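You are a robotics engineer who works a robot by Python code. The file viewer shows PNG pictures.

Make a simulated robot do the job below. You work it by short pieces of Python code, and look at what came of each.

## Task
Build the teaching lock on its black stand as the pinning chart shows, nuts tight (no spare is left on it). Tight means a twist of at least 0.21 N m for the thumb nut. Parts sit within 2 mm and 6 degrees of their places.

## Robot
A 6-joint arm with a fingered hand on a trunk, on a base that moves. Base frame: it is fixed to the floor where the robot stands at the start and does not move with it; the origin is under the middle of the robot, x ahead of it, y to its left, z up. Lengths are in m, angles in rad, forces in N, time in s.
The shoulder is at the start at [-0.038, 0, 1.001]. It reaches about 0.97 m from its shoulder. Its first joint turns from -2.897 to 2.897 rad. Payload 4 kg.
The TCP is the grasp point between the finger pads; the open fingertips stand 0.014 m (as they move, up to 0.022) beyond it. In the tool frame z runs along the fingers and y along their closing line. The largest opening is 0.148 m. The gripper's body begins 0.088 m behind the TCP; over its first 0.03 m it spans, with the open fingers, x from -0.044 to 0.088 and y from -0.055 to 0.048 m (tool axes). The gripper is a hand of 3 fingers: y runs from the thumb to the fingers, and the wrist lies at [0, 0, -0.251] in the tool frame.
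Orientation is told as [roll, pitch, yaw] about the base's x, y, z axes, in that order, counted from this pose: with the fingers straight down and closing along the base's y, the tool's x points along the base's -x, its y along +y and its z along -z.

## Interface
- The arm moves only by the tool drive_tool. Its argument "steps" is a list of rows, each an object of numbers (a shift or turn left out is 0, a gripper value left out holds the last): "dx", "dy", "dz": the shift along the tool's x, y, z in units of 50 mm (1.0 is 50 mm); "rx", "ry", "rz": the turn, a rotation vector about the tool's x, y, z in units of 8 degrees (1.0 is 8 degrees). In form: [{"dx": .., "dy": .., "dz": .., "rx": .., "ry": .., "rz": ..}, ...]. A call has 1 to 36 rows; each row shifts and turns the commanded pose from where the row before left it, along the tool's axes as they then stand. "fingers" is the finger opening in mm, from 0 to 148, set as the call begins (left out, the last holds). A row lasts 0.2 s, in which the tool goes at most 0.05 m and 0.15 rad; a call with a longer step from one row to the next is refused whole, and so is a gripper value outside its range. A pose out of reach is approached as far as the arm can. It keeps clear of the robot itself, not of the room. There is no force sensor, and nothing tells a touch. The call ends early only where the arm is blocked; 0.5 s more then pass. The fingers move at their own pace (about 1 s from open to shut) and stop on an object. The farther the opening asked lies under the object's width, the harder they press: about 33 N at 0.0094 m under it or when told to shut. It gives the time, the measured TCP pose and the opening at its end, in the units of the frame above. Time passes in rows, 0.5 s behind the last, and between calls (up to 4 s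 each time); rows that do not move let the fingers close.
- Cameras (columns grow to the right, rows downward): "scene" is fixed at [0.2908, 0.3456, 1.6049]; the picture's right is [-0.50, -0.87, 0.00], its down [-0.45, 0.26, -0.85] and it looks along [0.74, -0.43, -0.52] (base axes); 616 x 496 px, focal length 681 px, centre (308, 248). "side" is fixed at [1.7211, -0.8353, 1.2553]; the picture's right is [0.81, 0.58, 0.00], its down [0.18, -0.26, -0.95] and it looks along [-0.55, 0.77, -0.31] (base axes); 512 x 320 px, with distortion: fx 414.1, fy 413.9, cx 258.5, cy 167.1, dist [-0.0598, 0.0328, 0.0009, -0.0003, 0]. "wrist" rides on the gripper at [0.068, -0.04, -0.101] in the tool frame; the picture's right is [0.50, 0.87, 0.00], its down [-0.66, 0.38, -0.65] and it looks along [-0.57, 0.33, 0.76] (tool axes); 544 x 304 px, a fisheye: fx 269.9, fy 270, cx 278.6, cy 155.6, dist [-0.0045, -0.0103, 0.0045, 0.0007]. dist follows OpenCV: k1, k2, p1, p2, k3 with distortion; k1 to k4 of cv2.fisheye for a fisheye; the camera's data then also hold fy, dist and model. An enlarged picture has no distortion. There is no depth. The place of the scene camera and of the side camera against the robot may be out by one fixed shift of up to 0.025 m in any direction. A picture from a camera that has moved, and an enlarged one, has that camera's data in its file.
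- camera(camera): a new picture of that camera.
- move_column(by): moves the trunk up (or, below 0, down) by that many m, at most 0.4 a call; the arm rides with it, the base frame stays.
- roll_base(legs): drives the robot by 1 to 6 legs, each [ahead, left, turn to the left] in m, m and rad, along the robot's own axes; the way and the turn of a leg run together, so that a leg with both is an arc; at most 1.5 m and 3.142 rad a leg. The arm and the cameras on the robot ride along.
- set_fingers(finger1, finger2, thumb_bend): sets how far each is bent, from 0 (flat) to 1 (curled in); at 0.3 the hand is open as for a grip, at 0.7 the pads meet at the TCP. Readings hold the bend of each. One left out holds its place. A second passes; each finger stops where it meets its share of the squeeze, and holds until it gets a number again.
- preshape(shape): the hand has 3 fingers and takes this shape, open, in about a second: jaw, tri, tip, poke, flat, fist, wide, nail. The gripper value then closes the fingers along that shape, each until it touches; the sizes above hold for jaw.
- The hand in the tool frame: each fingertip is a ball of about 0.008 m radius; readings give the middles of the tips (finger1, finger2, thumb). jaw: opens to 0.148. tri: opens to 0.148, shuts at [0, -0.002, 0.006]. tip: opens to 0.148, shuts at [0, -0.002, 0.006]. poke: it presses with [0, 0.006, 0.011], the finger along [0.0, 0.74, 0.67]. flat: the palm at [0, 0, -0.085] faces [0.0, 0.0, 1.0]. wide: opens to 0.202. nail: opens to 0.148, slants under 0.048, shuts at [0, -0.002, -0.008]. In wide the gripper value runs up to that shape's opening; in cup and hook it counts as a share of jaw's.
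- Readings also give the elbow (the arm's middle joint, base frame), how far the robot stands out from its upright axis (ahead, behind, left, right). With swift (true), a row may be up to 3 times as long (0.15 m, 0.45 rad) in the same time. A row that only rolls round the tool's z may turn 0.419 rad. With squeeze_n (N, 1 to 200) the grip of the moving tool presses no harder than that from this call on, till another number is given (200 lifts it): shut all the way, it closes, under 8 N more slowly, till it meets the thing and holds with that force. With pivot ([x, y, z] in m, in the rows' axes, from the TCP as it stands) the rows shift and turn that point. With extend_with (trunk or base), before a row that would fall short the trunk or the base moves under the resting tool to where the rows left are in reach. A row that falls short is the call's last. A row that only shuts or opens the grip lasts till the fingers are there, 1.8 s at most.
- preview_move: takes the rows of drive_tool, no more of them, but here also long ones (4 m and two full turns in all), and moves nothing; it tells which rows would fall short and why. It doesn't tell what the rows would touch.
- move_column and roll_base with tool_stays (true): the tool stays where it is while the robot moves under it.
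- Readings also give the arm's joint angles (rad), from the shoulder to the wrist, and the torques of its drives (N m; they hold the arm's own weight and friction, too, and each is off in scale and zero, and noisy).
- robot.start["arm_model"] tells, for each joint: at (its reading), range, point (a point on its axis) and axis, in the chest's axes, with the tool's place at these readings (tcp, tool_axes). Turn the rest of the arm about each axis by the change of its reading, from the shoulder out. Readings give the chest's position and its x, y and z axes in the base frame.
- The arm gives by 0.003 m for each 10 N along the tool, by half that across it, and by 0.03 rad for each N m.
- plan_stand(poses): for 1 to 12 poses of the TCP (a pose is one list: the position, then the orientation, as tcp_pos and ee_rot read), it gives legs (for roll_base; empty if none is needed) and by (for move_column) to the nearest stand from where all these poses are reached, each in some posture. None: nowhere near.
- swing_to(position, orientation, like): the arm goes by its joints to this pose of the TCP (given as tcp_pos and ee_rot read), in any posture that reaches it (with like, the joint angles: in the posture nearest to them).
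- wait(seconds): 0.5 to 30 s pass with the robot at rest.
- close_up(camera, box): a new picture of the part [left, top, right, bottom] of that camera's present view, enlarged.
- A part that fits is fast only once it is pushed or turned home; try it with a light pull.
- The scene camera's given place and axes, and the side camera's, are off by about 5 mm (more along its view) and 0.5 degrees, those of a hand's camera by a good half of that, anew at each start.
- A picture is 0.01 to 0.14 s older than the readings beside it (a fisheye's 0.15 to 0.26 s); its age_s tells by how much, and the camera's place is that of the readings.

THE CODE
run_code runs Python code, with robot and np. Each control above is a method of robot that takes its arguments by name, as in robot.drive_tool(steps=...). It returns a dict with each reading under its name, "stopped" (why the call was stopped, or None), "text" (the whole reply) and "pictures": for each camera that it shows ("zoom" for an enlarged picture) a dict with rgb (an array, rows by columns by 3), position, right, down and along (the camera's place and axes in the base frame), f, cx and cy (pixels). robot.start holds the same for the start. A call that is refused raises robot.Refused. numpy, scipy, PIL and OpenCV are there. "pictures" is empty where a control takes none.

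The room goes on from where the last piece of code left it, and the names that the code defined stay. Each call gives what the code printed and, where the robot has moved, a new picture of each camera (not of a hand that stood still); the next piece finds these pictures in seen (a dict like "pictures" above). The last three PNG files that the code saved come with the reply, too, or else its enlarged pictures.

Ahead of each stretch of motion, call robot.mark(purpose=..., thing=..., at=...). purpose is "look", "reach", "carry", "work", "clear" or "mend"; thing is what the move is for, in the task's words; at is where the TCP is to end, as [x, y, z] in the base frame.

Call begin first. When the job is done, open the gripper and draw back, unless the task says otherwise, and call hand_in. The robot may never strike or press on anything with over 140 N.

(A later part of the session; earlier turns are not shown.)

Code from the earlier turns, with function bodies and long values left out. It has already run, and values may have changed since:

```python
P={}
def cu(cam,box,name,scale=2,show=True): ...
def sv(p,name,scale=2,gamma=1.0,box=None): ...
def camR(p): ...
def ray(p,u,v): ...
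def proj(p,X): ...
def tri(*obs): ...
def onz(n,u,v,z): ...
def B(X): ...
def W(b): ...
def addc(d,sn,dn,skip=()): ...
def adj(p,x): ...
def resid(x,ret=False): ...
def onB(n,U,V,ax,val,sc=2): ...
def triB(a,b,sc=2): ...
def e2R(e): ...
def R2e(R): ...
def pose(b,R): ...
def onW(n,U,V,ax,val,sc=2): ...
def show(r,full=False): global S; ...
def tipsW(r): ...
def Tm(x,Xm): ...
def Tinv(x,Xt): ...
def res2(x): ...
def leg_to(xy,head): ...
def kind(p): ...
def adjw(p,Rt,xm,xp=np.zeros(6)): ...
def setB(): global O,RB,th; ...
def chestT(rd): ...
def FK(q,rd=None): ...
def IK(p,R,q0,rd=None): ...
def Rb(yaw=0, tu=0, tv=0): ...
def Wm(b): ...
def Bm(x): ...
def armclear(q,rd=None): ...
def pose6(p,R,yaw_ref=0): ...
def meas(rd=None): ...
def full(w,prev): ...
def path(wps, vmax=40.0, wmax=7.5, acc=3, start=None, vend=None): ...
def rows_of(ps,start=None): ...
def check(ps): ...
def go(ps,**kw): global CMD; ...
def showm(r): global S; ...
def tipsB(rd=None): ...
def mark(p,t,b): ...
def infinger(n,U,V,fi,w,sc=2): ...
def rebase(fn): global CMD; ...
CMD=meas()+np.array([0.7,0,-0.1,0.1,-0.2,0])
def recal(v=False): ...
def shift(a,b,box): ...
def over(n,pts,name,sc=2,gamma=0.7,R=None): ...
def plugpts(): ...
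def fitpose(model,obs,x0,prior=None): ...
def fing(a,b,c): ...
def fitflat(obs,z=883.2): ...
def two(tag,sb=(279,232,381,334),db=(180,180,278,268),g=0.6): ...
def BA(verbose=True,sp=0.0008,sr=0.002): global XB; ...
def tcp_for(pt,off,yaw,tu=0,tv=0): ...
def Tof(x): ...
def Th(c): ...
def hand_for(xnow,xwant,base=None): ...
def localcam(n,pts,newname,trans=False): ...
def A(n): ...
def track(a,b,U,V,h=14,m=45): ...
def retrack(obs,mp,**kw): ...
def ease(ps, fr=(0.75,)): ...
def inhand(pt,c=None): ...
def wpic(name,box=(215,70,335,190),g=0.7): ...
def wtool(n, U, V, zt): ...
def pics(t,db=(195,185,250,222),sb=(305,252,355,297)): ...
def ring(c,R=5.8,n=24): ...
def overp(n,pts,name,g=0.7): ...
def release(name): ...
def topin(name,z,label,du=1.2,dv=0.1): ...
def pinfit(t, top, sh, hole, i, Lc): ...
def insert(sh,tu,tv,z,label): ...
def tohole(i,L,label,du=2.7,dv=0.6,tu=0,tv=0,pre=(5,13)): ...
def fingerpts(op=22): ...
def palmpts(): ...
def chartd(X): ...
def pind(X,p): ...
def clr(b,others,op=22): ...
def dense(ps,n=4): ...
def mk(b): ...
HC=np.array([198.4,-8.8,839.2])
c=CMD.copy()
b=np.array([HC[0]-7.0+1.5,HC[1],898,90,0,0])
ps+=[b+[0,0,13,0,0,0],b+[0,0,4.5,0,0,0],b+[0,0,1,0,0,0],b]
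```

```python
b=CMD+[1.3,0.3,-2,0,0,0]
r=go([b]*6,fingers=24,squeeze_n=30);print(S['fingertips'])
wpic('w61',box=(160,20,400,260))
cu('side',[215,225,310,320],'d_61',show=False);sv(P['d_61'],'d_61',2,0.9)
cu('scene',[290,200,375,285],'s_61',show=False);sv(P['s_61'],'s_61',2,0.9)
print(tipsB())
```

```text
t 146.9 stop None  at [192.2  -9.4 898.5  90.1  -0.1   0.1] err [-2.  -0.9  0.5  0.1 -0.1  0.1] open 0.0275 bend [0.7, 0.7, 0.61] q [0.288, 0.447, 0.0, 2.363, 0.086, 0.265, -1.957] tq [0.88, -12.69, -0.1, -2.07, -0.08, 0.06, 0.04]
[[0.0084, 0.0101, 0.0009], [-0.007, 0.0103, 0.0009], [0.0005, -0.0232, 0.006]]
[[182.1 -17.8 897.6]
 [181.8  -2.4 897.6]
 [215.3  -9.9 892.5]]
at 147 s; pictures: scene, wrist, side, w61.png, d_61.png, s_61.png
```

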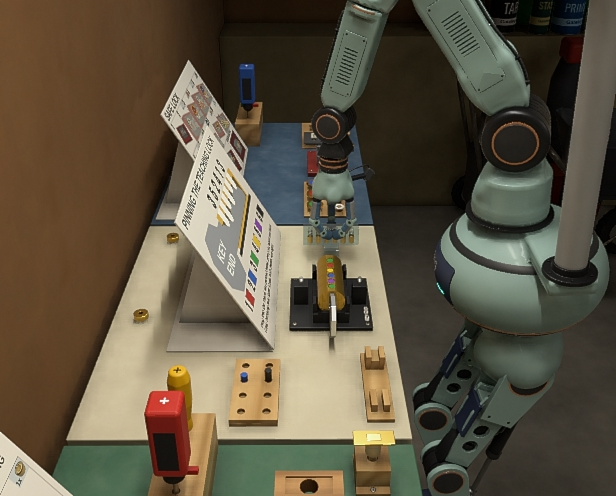

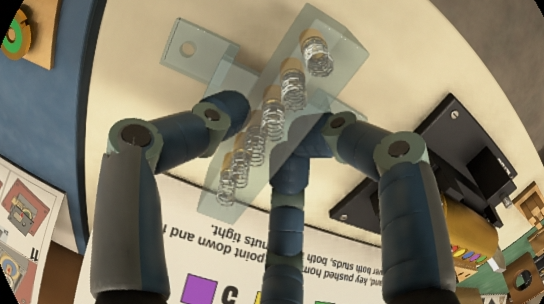

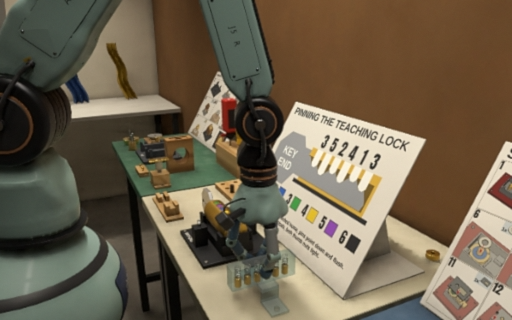

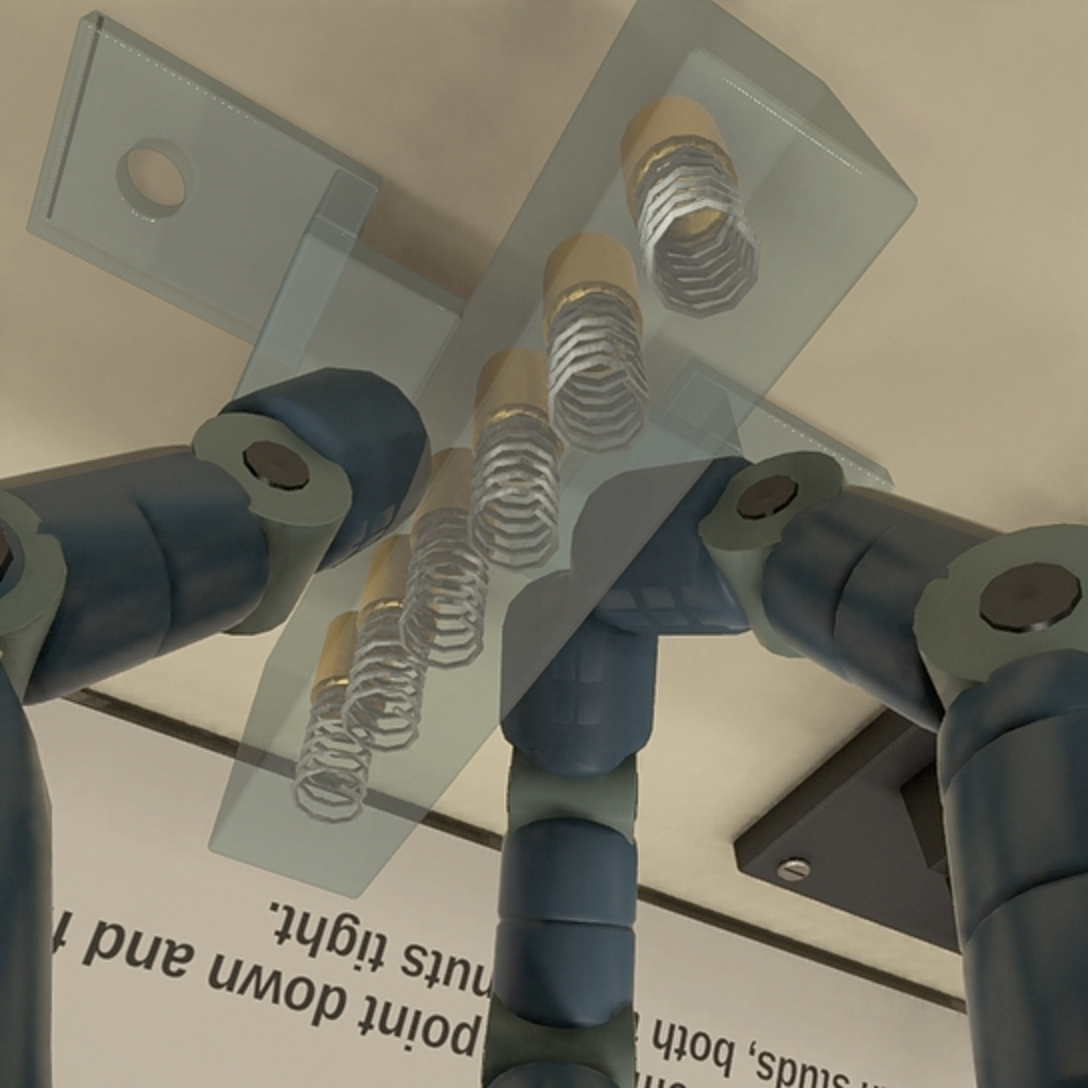

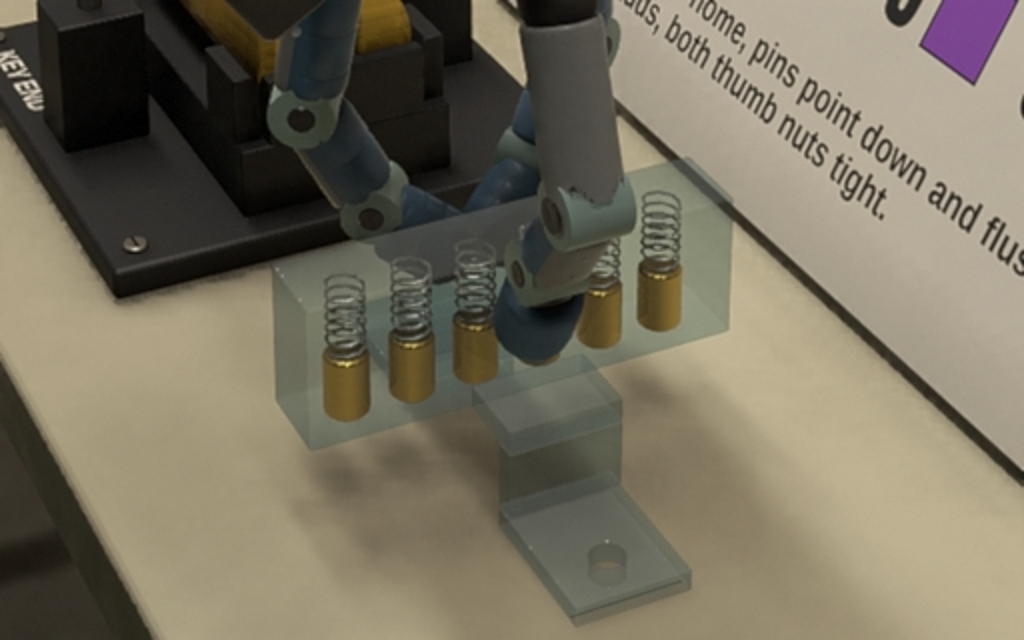

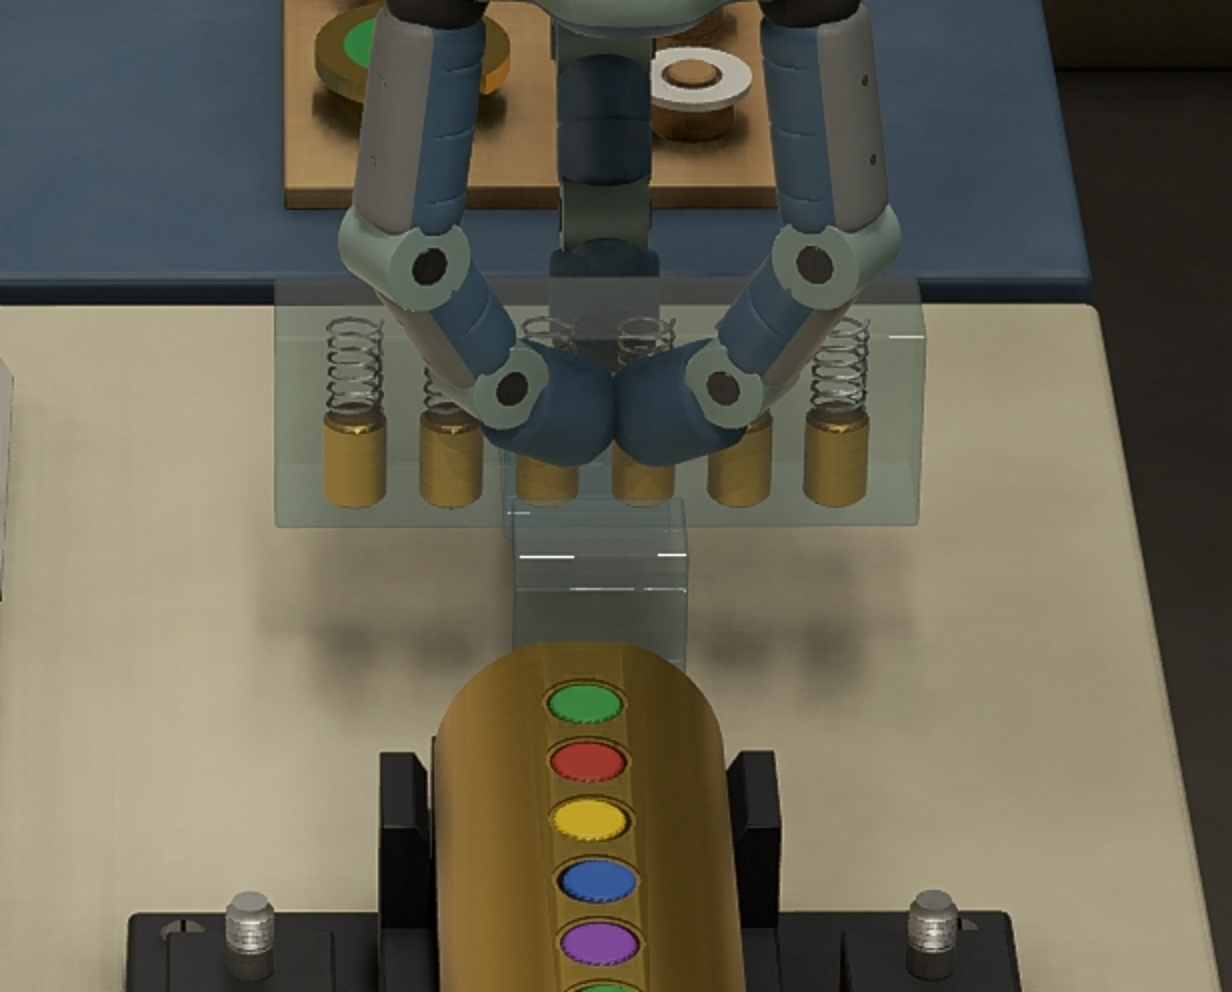

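```python
b=CMD+[0,0,12,0,0,0];mark('carry','clear housing',b)
r=go(ease(path([b],vmax=6,acc=2)));print(S['fingertips'])
wpic('w62',box=(160,20,400,260))
cu('side',[215,225,310,320],'d_62',show=False);sv(P['d_62'],'d_62',2,0.9)
cu('scene',[290,200,375,285],'s_62',show=False);sv(P['s_62'],'s_62',2,0.9)
```

```text
t 148.1 stop None  at [192.1  -9.7 909.1  90.1  -0.1   0.2] err [-2.1 -1.2 -0.9  0.1 -0.1  0.2] open 0.0268 bend [0.7, 0.7, 0.62] q [0.291, 0.414, 0.0, 2.363, 0.084, 0.298, -1.957] tq [0.81, -12.77, -0.33, -2.17, -0.06, 0.02, -0.01]
[[0.0073, 0.0107, 0.0023], [-0.0067, 0.0111, 0.0011], [-0.0003, -0.0238, 0.0063]]
at 148 s; pictures: scene, wrist, side, w62.png, d_62.png, s_62.png
```

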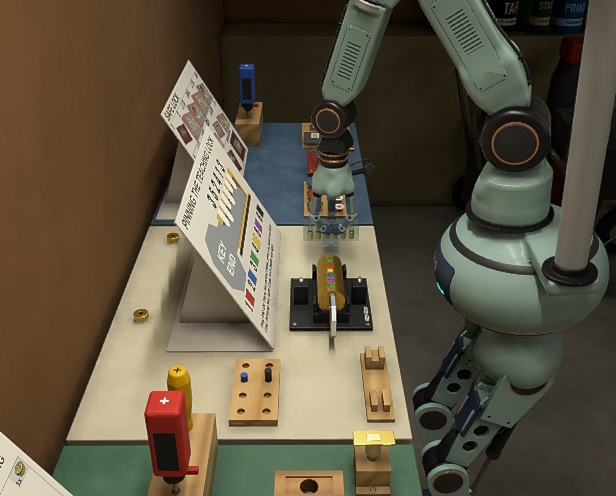

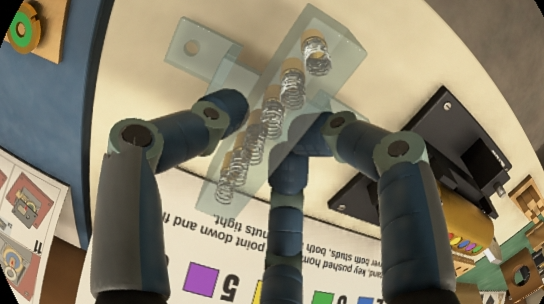

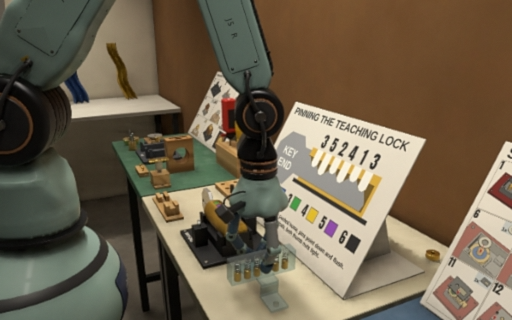

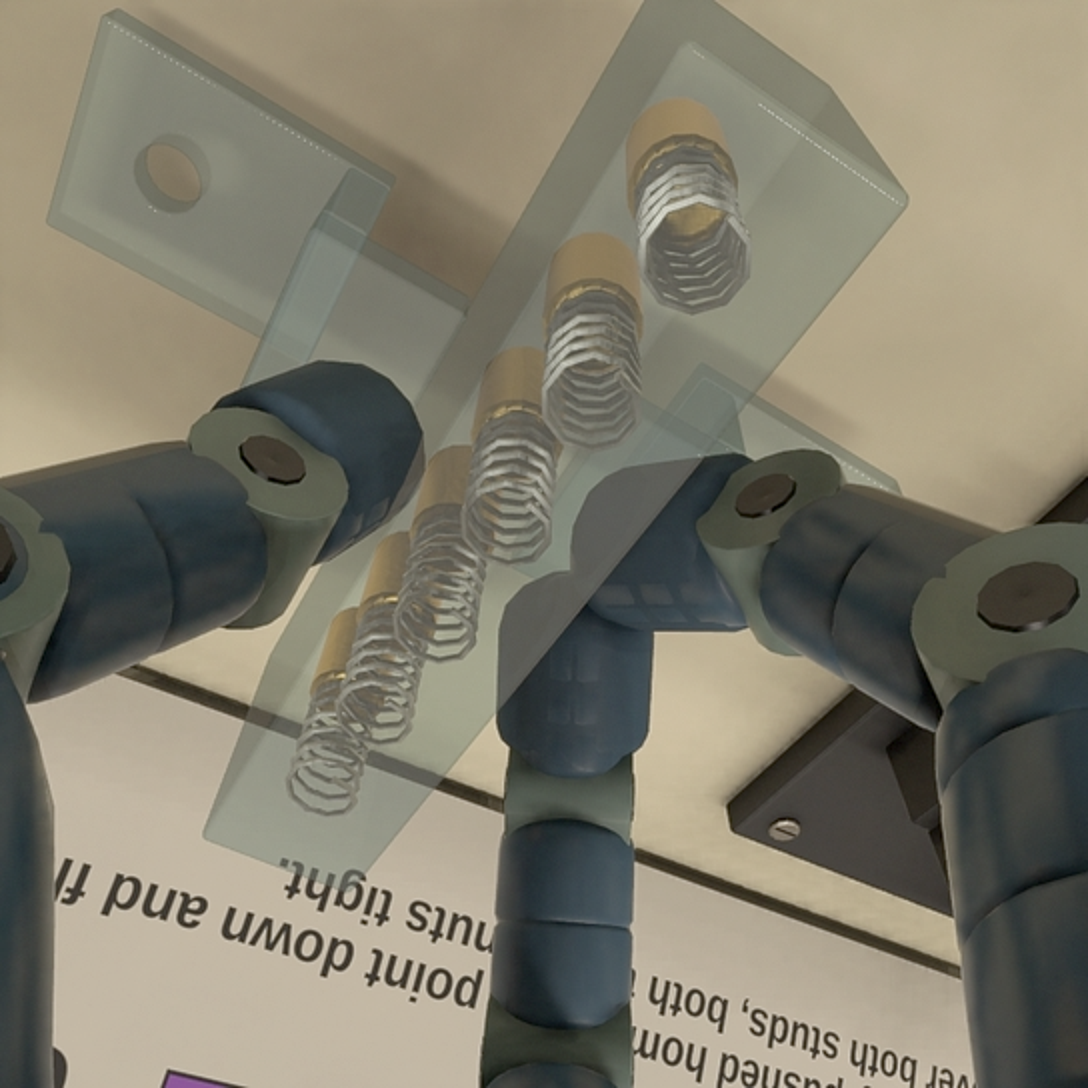

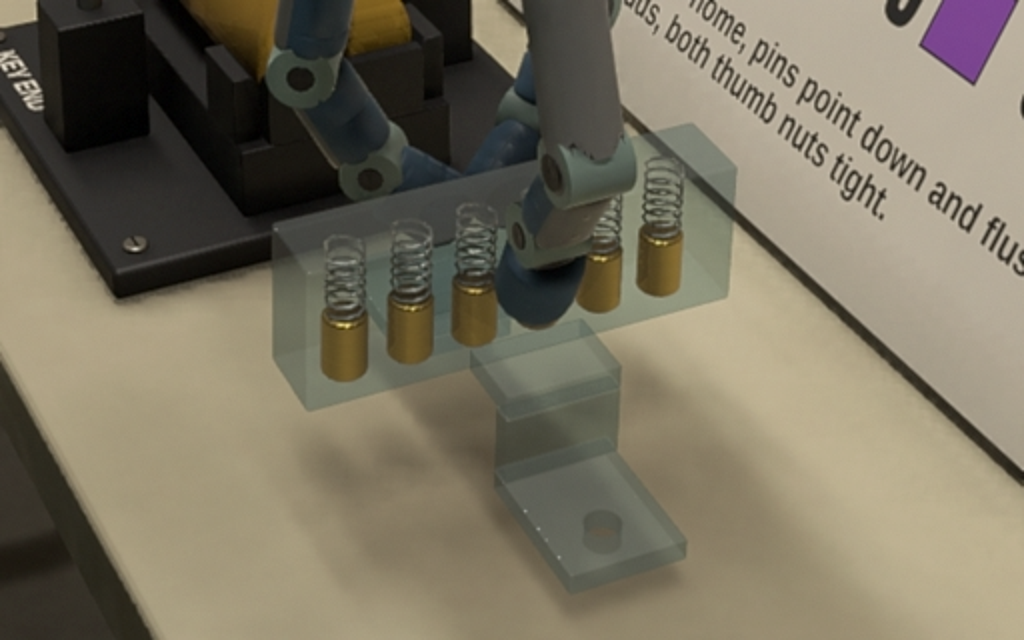

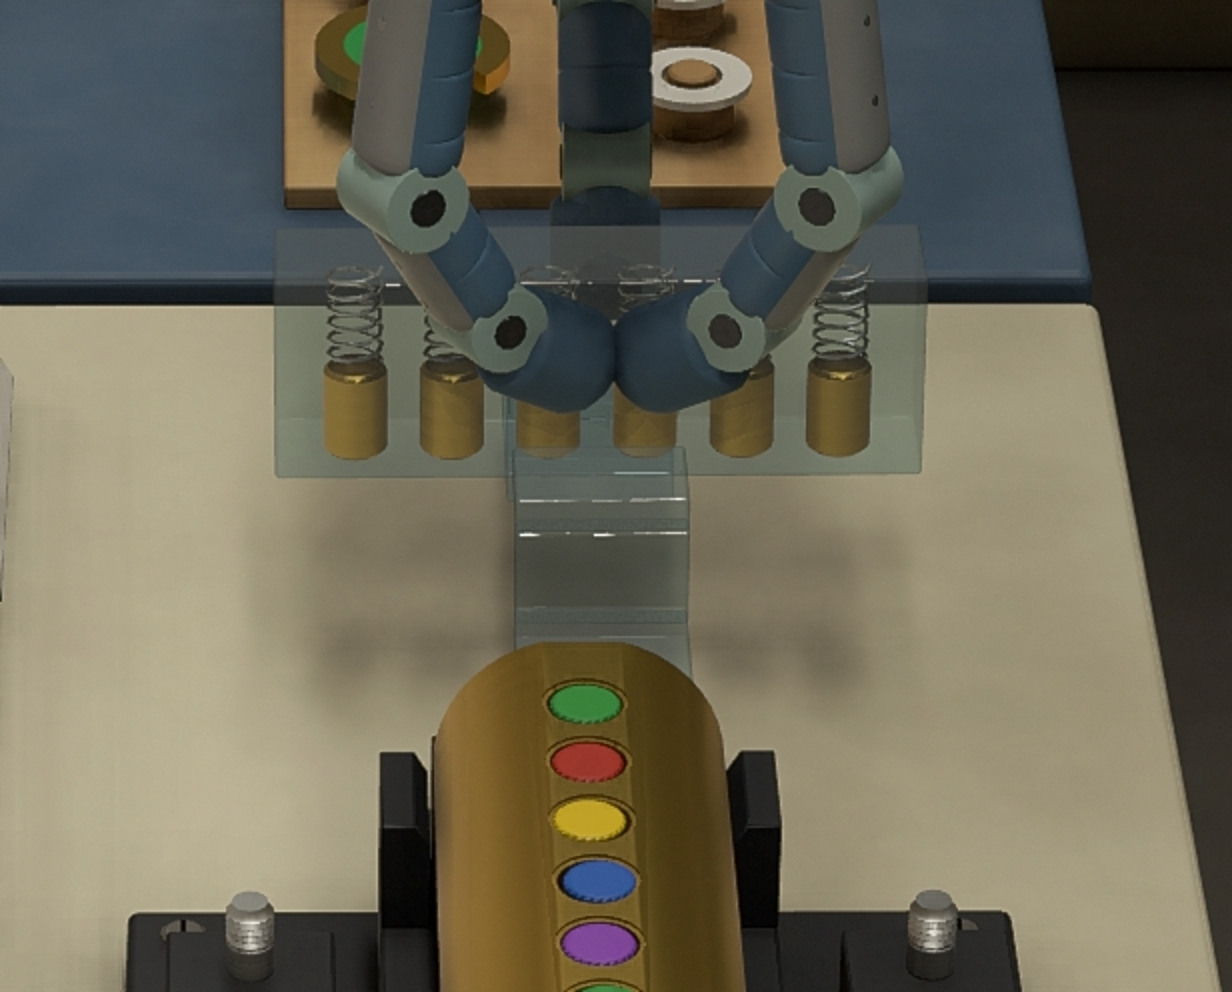

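```python
HP={}
for sx,nx in((1,'+'),(-1,'-')):
    for sy,ny in((1,'+'),(-1,'-')):
        HP['t'+nx+ny]=np.array([59.2*sx,11.5*sy,64.6]);HP['b'+nx+ny]=np.array([59.2*sx,11.5*sy,25.3])
        HP['fb'+nx+ny]=np.array([15.6*sx,69.4*sy,0]);HP['ft'+nx+ny]=np.array([15.6*sx,69.4*sy,5.4])
HP['h+']=np.array([0,55.9,5.4]);HP['h-']=np.array([0,-55.9,5.4]);HP['hb+']=np.array([0,55.9,0]);HP['hb-']=np.array([0,-55.9,0])
obs=[('d_62',k,U,V) for k,U,V in [('t-+',273,224),('t--',307,270),('t++',692,122),('t+-',737,167),('b--',308,410),('b+-',728,297),('b-+',274,360),('fb--',572,593),('fb+-',686,558),('ft--',570,577),('ft+-',686,541)]]
obs+=[('s_62',k,U,V) for k,U,V in [('t+-',276,229),('t--',920,226),('t-+',928,279),('t++',275,283),('b++',276,477),('b-+',921,472)]]
x62=fitpose(HP,obs,[198,-9,850,0,0,90])
ow=[('w62',k,U,V,4) for k,U,V in [('t-+',908,197),('t--',690,42),('t+-',203,838),('t++',350,885),('ft--',101,17),('ft+-',48,222),('h-',168,176)]]
x62w=fitpose(HP,ow,[198,-9,850,0,0,90])
print(hand_for(x62,[0,0,915,0,0,0]))
```

```text
pose [194.   -8.5 850.8   3.3   0.4  89.7] res [ 0.5  0.3  0.8  2.3  0.   1.3 -0.6  0.7  0.3  0.  -0.3 -0.   0.3 -1.3 -1.   0.1 -0.6 -0.4  0.4 -1.1 -0.  -0.9  1.1  0.  -1.3 -0.  -1.2  0.6  1.3  0.2  1.6
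 -1.2 -0.9 -0.3]
pose [194.   -8.8 852.6   3.5   0.4  89.7] res [-0.   0.2 -0.1 -0.1  0.5 -1.  -0.1  0.9  0.6 -0.4 -0.3  0.  -0.4  0.4]
[ -0.4325   3.2167 974.1389   0.3657  -3.2645  -0.4335]
at 148 s; pictures: none, as the robot has not moved
```

```python
b=hand_for(x62,[0,0,910.5,0,0,0]);b[0]+=-0.5
ps=ease(path([[188,-8,948,82,0,0],[138,-4,984,52,-1.5,0],[60,1,989,18,-3,-.3],[b[0]+4,b[1],985,b[3]+1,b[4],b[5]],[b[0],b[1],977,*b[3:]],b],vmax=30,wmax=7.5))
print(len(ps));Tin=np.linalg.inv(Th(CMD))@Tof(x62)
for x in ps:
    T=Th(x)@Tin;F=np.array([T[:3]@np.r_[HP[k],1] for k in HP if k[:2]=='fb']);print(np.round(x,1),round(F[:,0].min()),round(F[:,2].min()))
mark('carry','clear housing over the studs',b);r=go(ps);print(S['fingertips'])
wpic('w63',box=(160,20,400,260))
cu('side',[175,180,275,250],'d_63',show=False);sv(P['d_63'],'d_63',2,0.7)
cu('scene',[285,235,380,315],'s_63',show=False);sv(P['s_63'],'s_63',2,0.7)
```

```text
16
[193.3  -8.4 919.7  88.4   0.    0. ] 123 856
[190.5  -8.2 938.9  84.7   0.    0. ] 120 876
[182.7  -7.6 957.4  77.4  -0.1   0. ] 112 894
[171.7  -6.7 969.1  70.1  -0.4   0. ] 101 906
[158.7  -5.6 977.4  62.9  -0.9   0. ] 90 914
[144.9  -4.5 982.6  55.6  -1.3   0. ] 79 920
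[130.7  -3.5 985.   48.3  -1.7  -0. ] 69 923
[115.8  -2.4 986.6  41.   -2.1  -0.1] 59 925
[ 99.8  -1.3 987.8  33.7  -2.4  -0.1] 49 927
[ 82.3  -0.2 988.7  26.4  -2.7  -0.2] 38 928
[ 63.1   0.8 989.   19.1  -3.   -0.3] 26 929
[ 40.6   1.9 988.7  11.8  -3.1  -0.4] 12 929
[ 14.9   3.  987.    4.5  -3.2  -0.4] -5 928
[ -0.5   3.2 979.3   0.5  -3.3  -0.4] -16 920
[ -0.8   3.2 972.1   0.4  -3.3  -0.4] -16 913
[ -0.9   3.2 969.6   0.4  -3.3  -0.4] -16 910
t 151.8 stop None  at [ -2.9   2.6 969.1   0.2  -3.3  -0.4] err [-1.9 -0.6 -0.5 -0.2 -0.1  0.1] open 0.0272 bend [0.7, 0.7, 0.62] q [-0.276, 0.288, 0.0, 2.279, -0.023, 0.56, 0.276] tq [0.45, -12.46, -0.09, -2.72, 0.02, 0.12, 0.0]
[[0.0073, 0.0107, 0.0023], [-0.0067, 0.0111, 0.0011], [-0.0003, -0.0238, 0.0063]]
at 152 s; pictures: scene, wrist, side, w63.png, d_63.png, s_63.png
```

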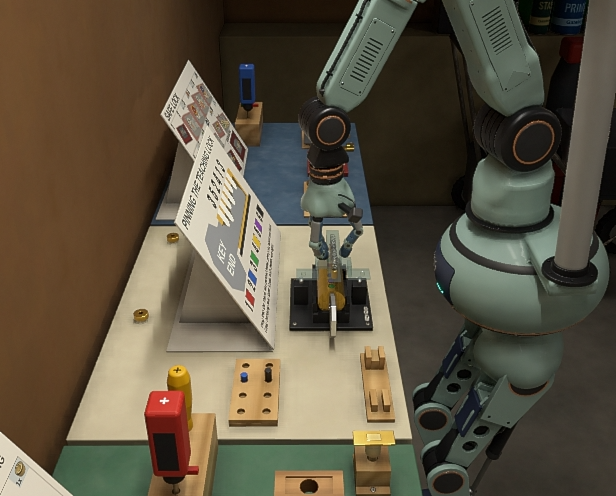

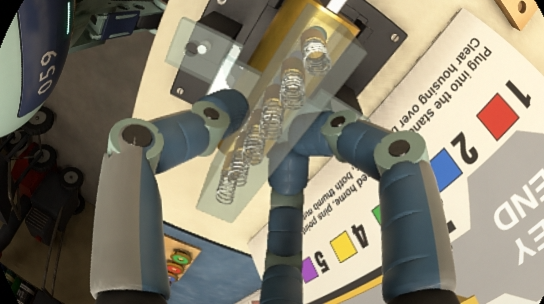

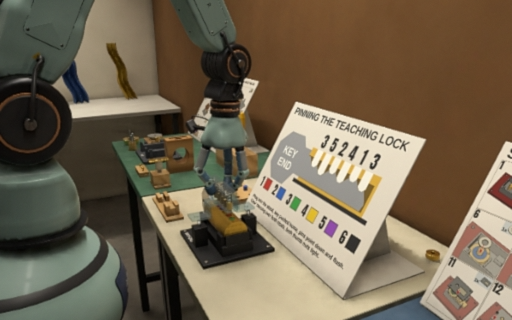

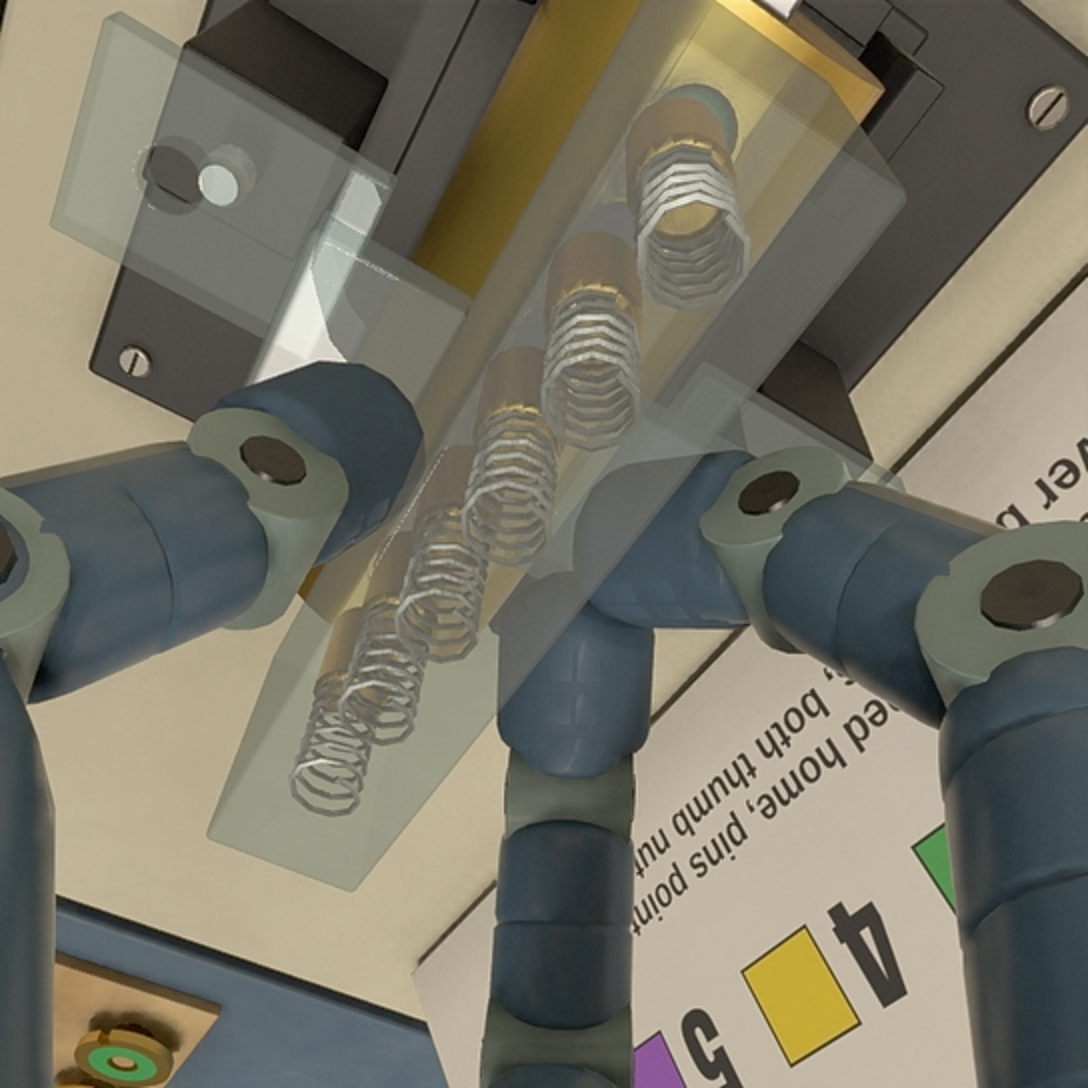

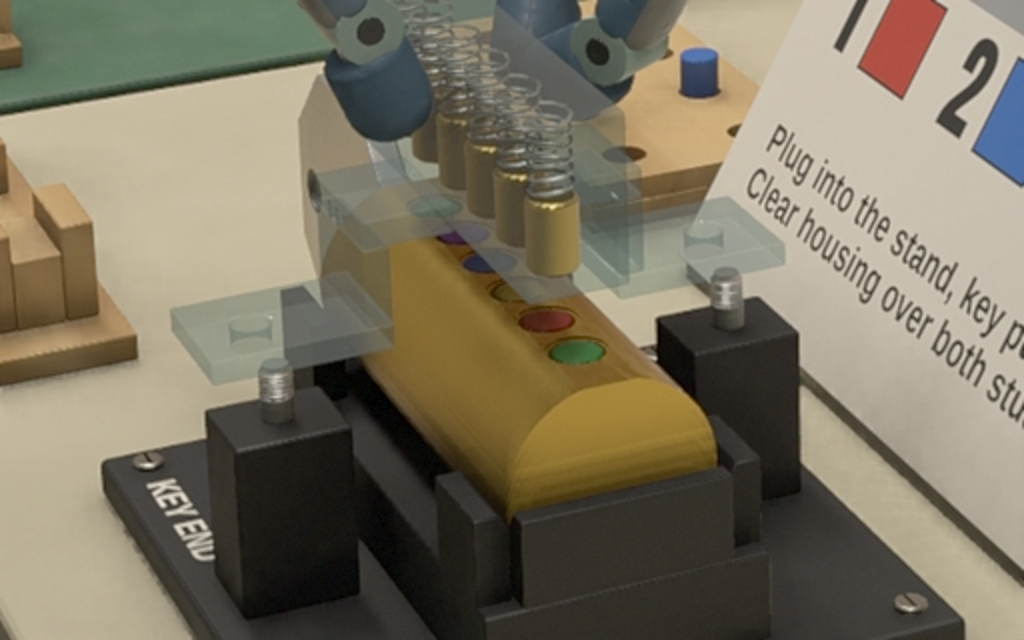

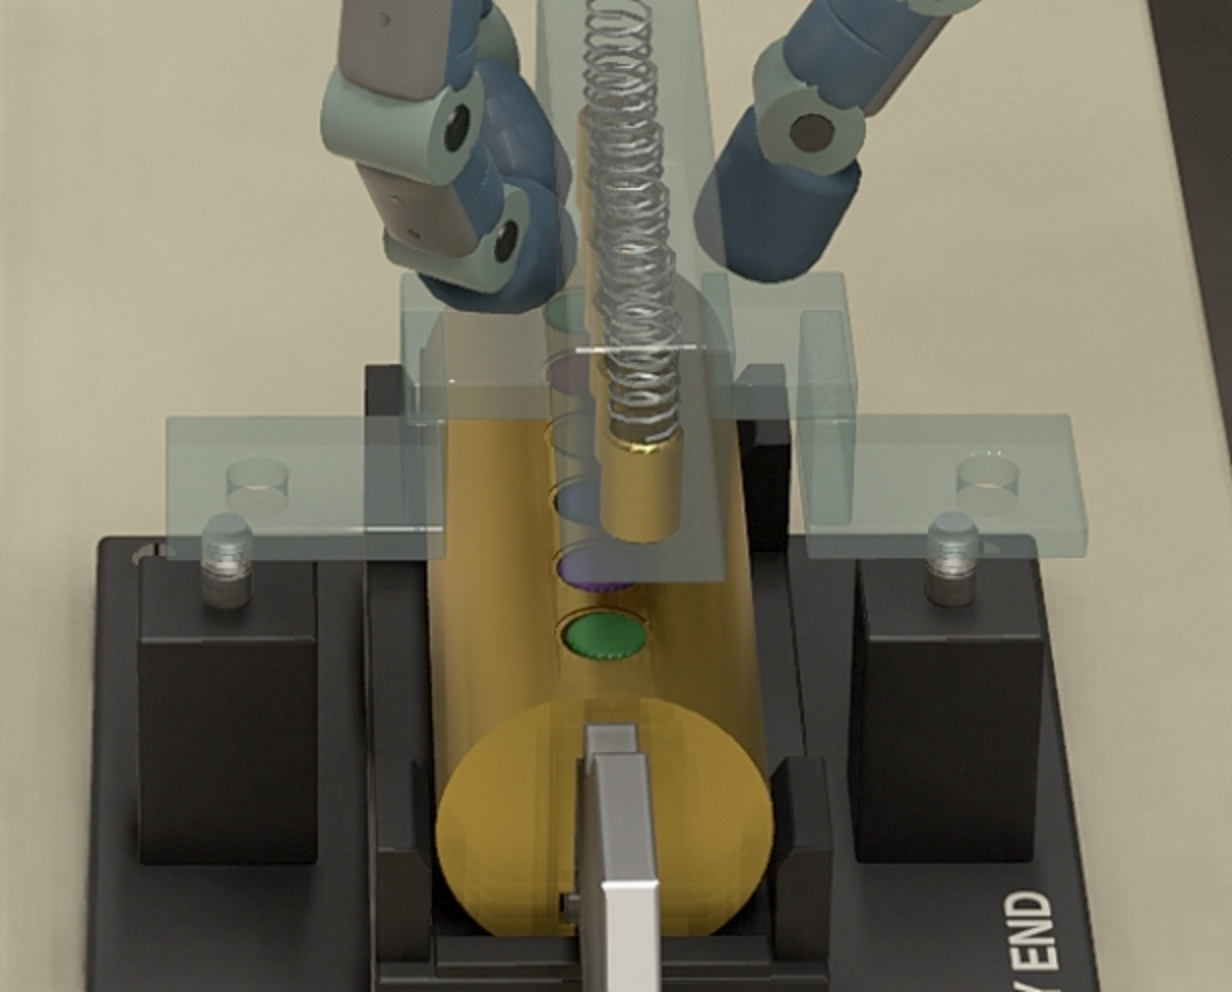

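```python
sf=triB(('d_63',275,366),('s_63',952,523));sr=triB(('d_63',727,274),('s_63',226,524));print('studs',sf,sr)
hf=triB(('d_63',250,324),('s_63',987,470));hr=triB(('d_63',704,232),('s_63',257,475));print('holes',hf,hr)
obs=[('d_63',k,U,V) for k,U,V in [('h-',250,324),('h+',704,232),('ft--',171,311),('fb--',172,333),('fb+-',214,385),('ft+-',213,364),('ft++',785,243),('fb++',784,263),('ft-+',728,197)]]
obs+=[('s_63',k,U,V) for k,U,V in [('h+',257,475),('h-',987,470),('ft++',167,418),('fb-+',167,559),('ft+-',1069,415),('ft--',1087,525),('fb--',1085,556),('b--',725,581)]]
x63=fitpose(HP,obs,[0,-5,910,0,0,0])
```

```text
studs (array([  0.3, -55.8, 904. ]), np.float64(0.2)) (array([  0.2,  56. , 904. ]), np.float64(0.14))
holes (array([ -1.3, -60.6, 914.7]), np.float64(0.18)) (array([ -2.3,  51.3, 914.8]), np.float64(0.07))
pose [ -1.8  -4.7 909.5   0.2  -0.    0.6] res [ 0.4  0.1 -0.1 -0.7  0.5 -0.6  0.7 -0.7  0.7  0.3  0.5 -0.4 -0.6  0.3  0.1  0.8 -0.1 -0.   0.6 -0.9  0.7  0.2  1.3 -0.1  1.6  0.5 -1.1 -0.2 -0.5  0.8 -0.4
  0.1  0.2 -0. ]
at 152 s; pictures: none, as the robot has not moved
```

```python
b=hand_for(x63,[0.25,0.1,905.3,0,0,0.03]);print(b-CMD)
mark('carry','clear housing over the studs',b)
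r=go([CMD+(b-CMD)*[.6,.6,.3,.6,.6,.6],CMD+(b-CMD)*[.95,.95,.75,1,1,1],b])
cu('side',[185,195,265,235],'d_64',show=False);sv(P['d_64'],'d_64',2,0.7)
cu('scene',[292,260,372,300],'s_64',show=False);sv(P['s_64'],'s_64',2,0.7)
```

```text
[ 2.1205  5.0198 -4.2529 -0.5424 -0.2353  0.072 ]
t 152.9 stop None  at [ -0.4   8.5 965.1  -0.2  -3.3  -0.3] err [-1.6  0.2 -0.3 -0.   0.2  0. ] open 0.027 bend [0.7, 0.7, 0.62] q [-0.267, 0.304, 0.0, 2.267, -0.021, 0.555, 0.276] tq [0.44, -11.87, -0.07, -3.0, -0.02, 0.03, 0.01]
at 153 s; pictures: scene, wrist, side, d_64.png, s_64.png
```

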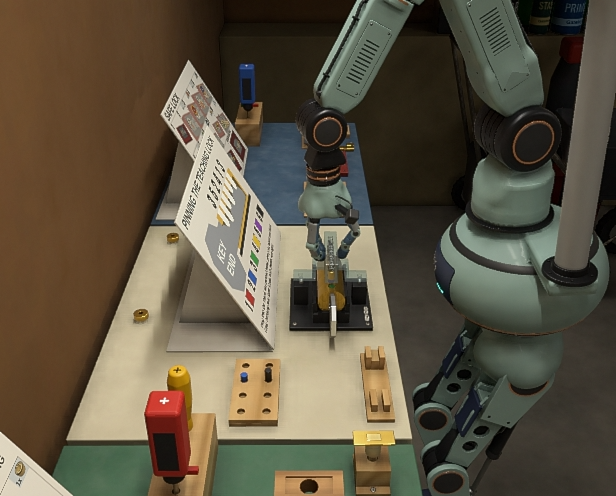

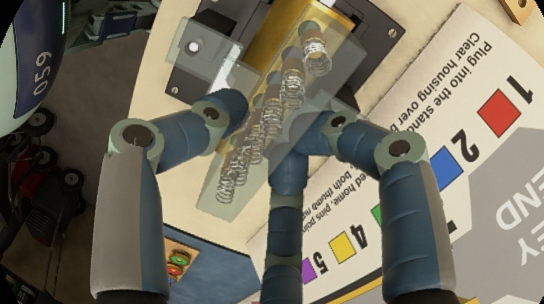

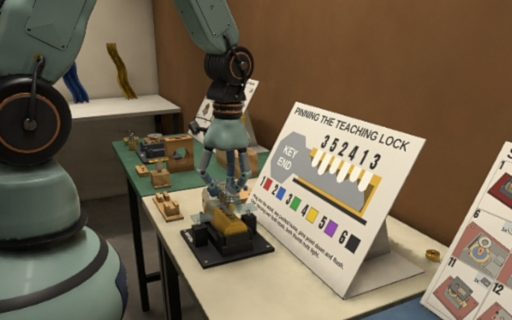

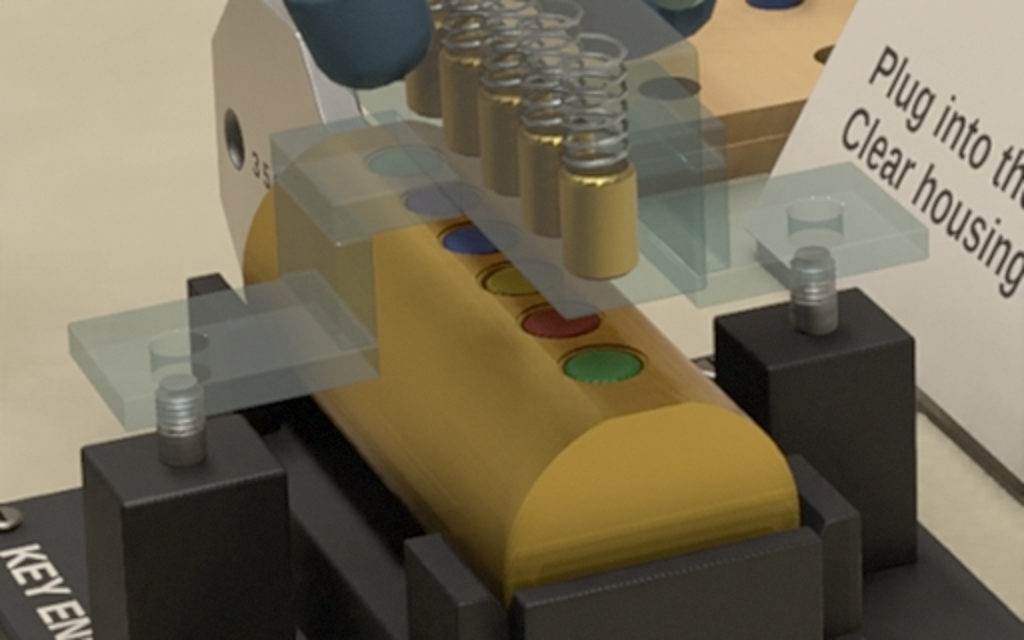

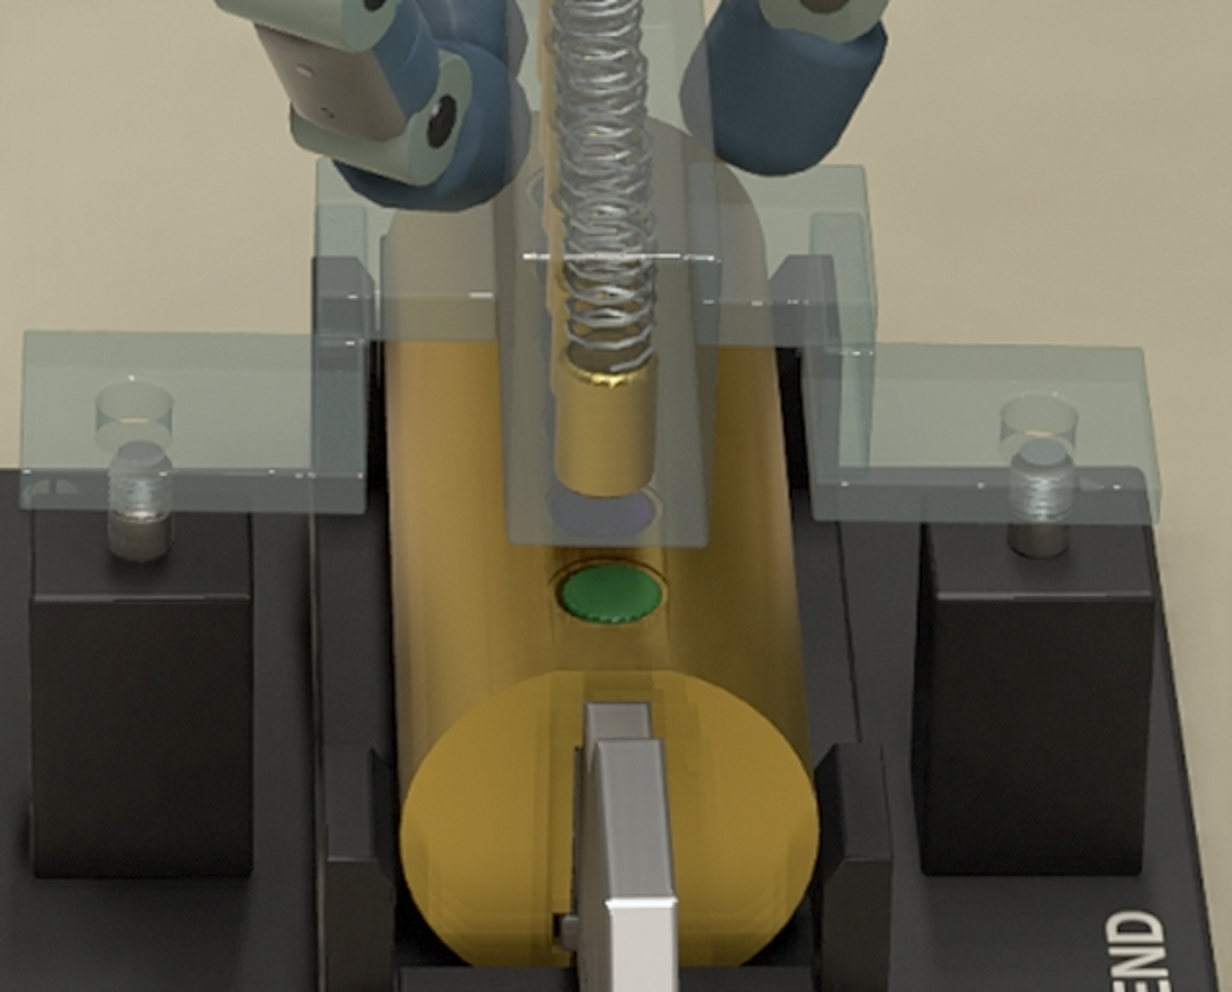

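```python
sf=triB(('d_64',179,384),('s_64',1042,454))[0];sr=triB(('d_64',812,255),('s_64',140,456))[0];print('studs',sf,sr)
hf=triB(('d_64',178,346),('s_64',1038,414))[0];hr=triB(('d_64',815,211),('s_64',134,402))[0];print('holes',hf,hr)
obs=[('d_64',k,U,V) for k,U,V in [('h-',178,346),('h+',815,211),('ft--',68,324),('fb--',70,354),('fb+-',127,432),('ft+-',125,400),('ft++',929,229),('fb++',928,258),('ft-+',851,162)]]
obs+=[('s_64',k,U,V) for k,U,V in [('h+',134,402),('h-',1038,414),('ft++',24,332),('fb-+',21,508),('ft+-',1143,348),('fb--',1158,523),('b--',708,547),('b-+',509,544)]]
x64=fitpose(HP,obs,[0,0,905,0,0,0])
```

```text
studs [ -0.1 -55.8 904. ] [ -0.2  56.  904.1]
holes [ -0.8 -55.2 910.4] [ -0.2  56.7 912. ]
pose [ -0.6   0.8 905.9   0.8  -0.   -0.4] res [ 0.5 -0.8  0.1 -0.2  0.9  0.   1.1  0.1  0.9 -0.5  0.7  0.  -1.2  0.  -0.4  0.2 -0.6  0.3  0.7  0.1  1.4  0.6  2.2 -0.2  1.2 -0.1 -1.1 -0.2 -0.7  0.4 -1.3
 -0.2  0.5 -0.1]
at 153 s; pictures: none, as the robot has not moved
```

```python
b1=hand_for(x64,[-0.2,0.2,903.8,0.1,0,-0.1]);b=b1.copy();b[2]-=903.8-891.0
mark('carry','clear housing onto the posts',b)
r=go([b1]+ease(path([b],vmax=3.5,acc=2,start=b1)));print(S['fingertips'])
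cu('side',[185,195,265,235],'d_65',show=False);sv(P['d_65'],'d_65',2,0.7)
cu('scene',[292,260,372,300],'s_65',show=False);sv(P['s_65'],'s_65',2,0.7)
```

```text
t 154.5 stop None  at [ -0.3   8.9 949.9   0.   -4.1  -0.2] err [-1.9  0.5 -0.5 -0.1  0.1  0.1] open 0.0265 bend [0.7, 0.7, 0.62] q [-0.262, 0.347, 0.0, 2.26, -0.016, 0.532, 0.26] tq [-0.15, -12.26, -0.19, -2.77, -0.05, 0.03, 0.1]
[[0.007, 0.0105, 0.0021], [-0.0073, 0.0111, 0.0017], [0.0009, -0.0231, 0.006]]
at 155 s; pictures: scene, wrist, side, d_65.png, s_65.png
```

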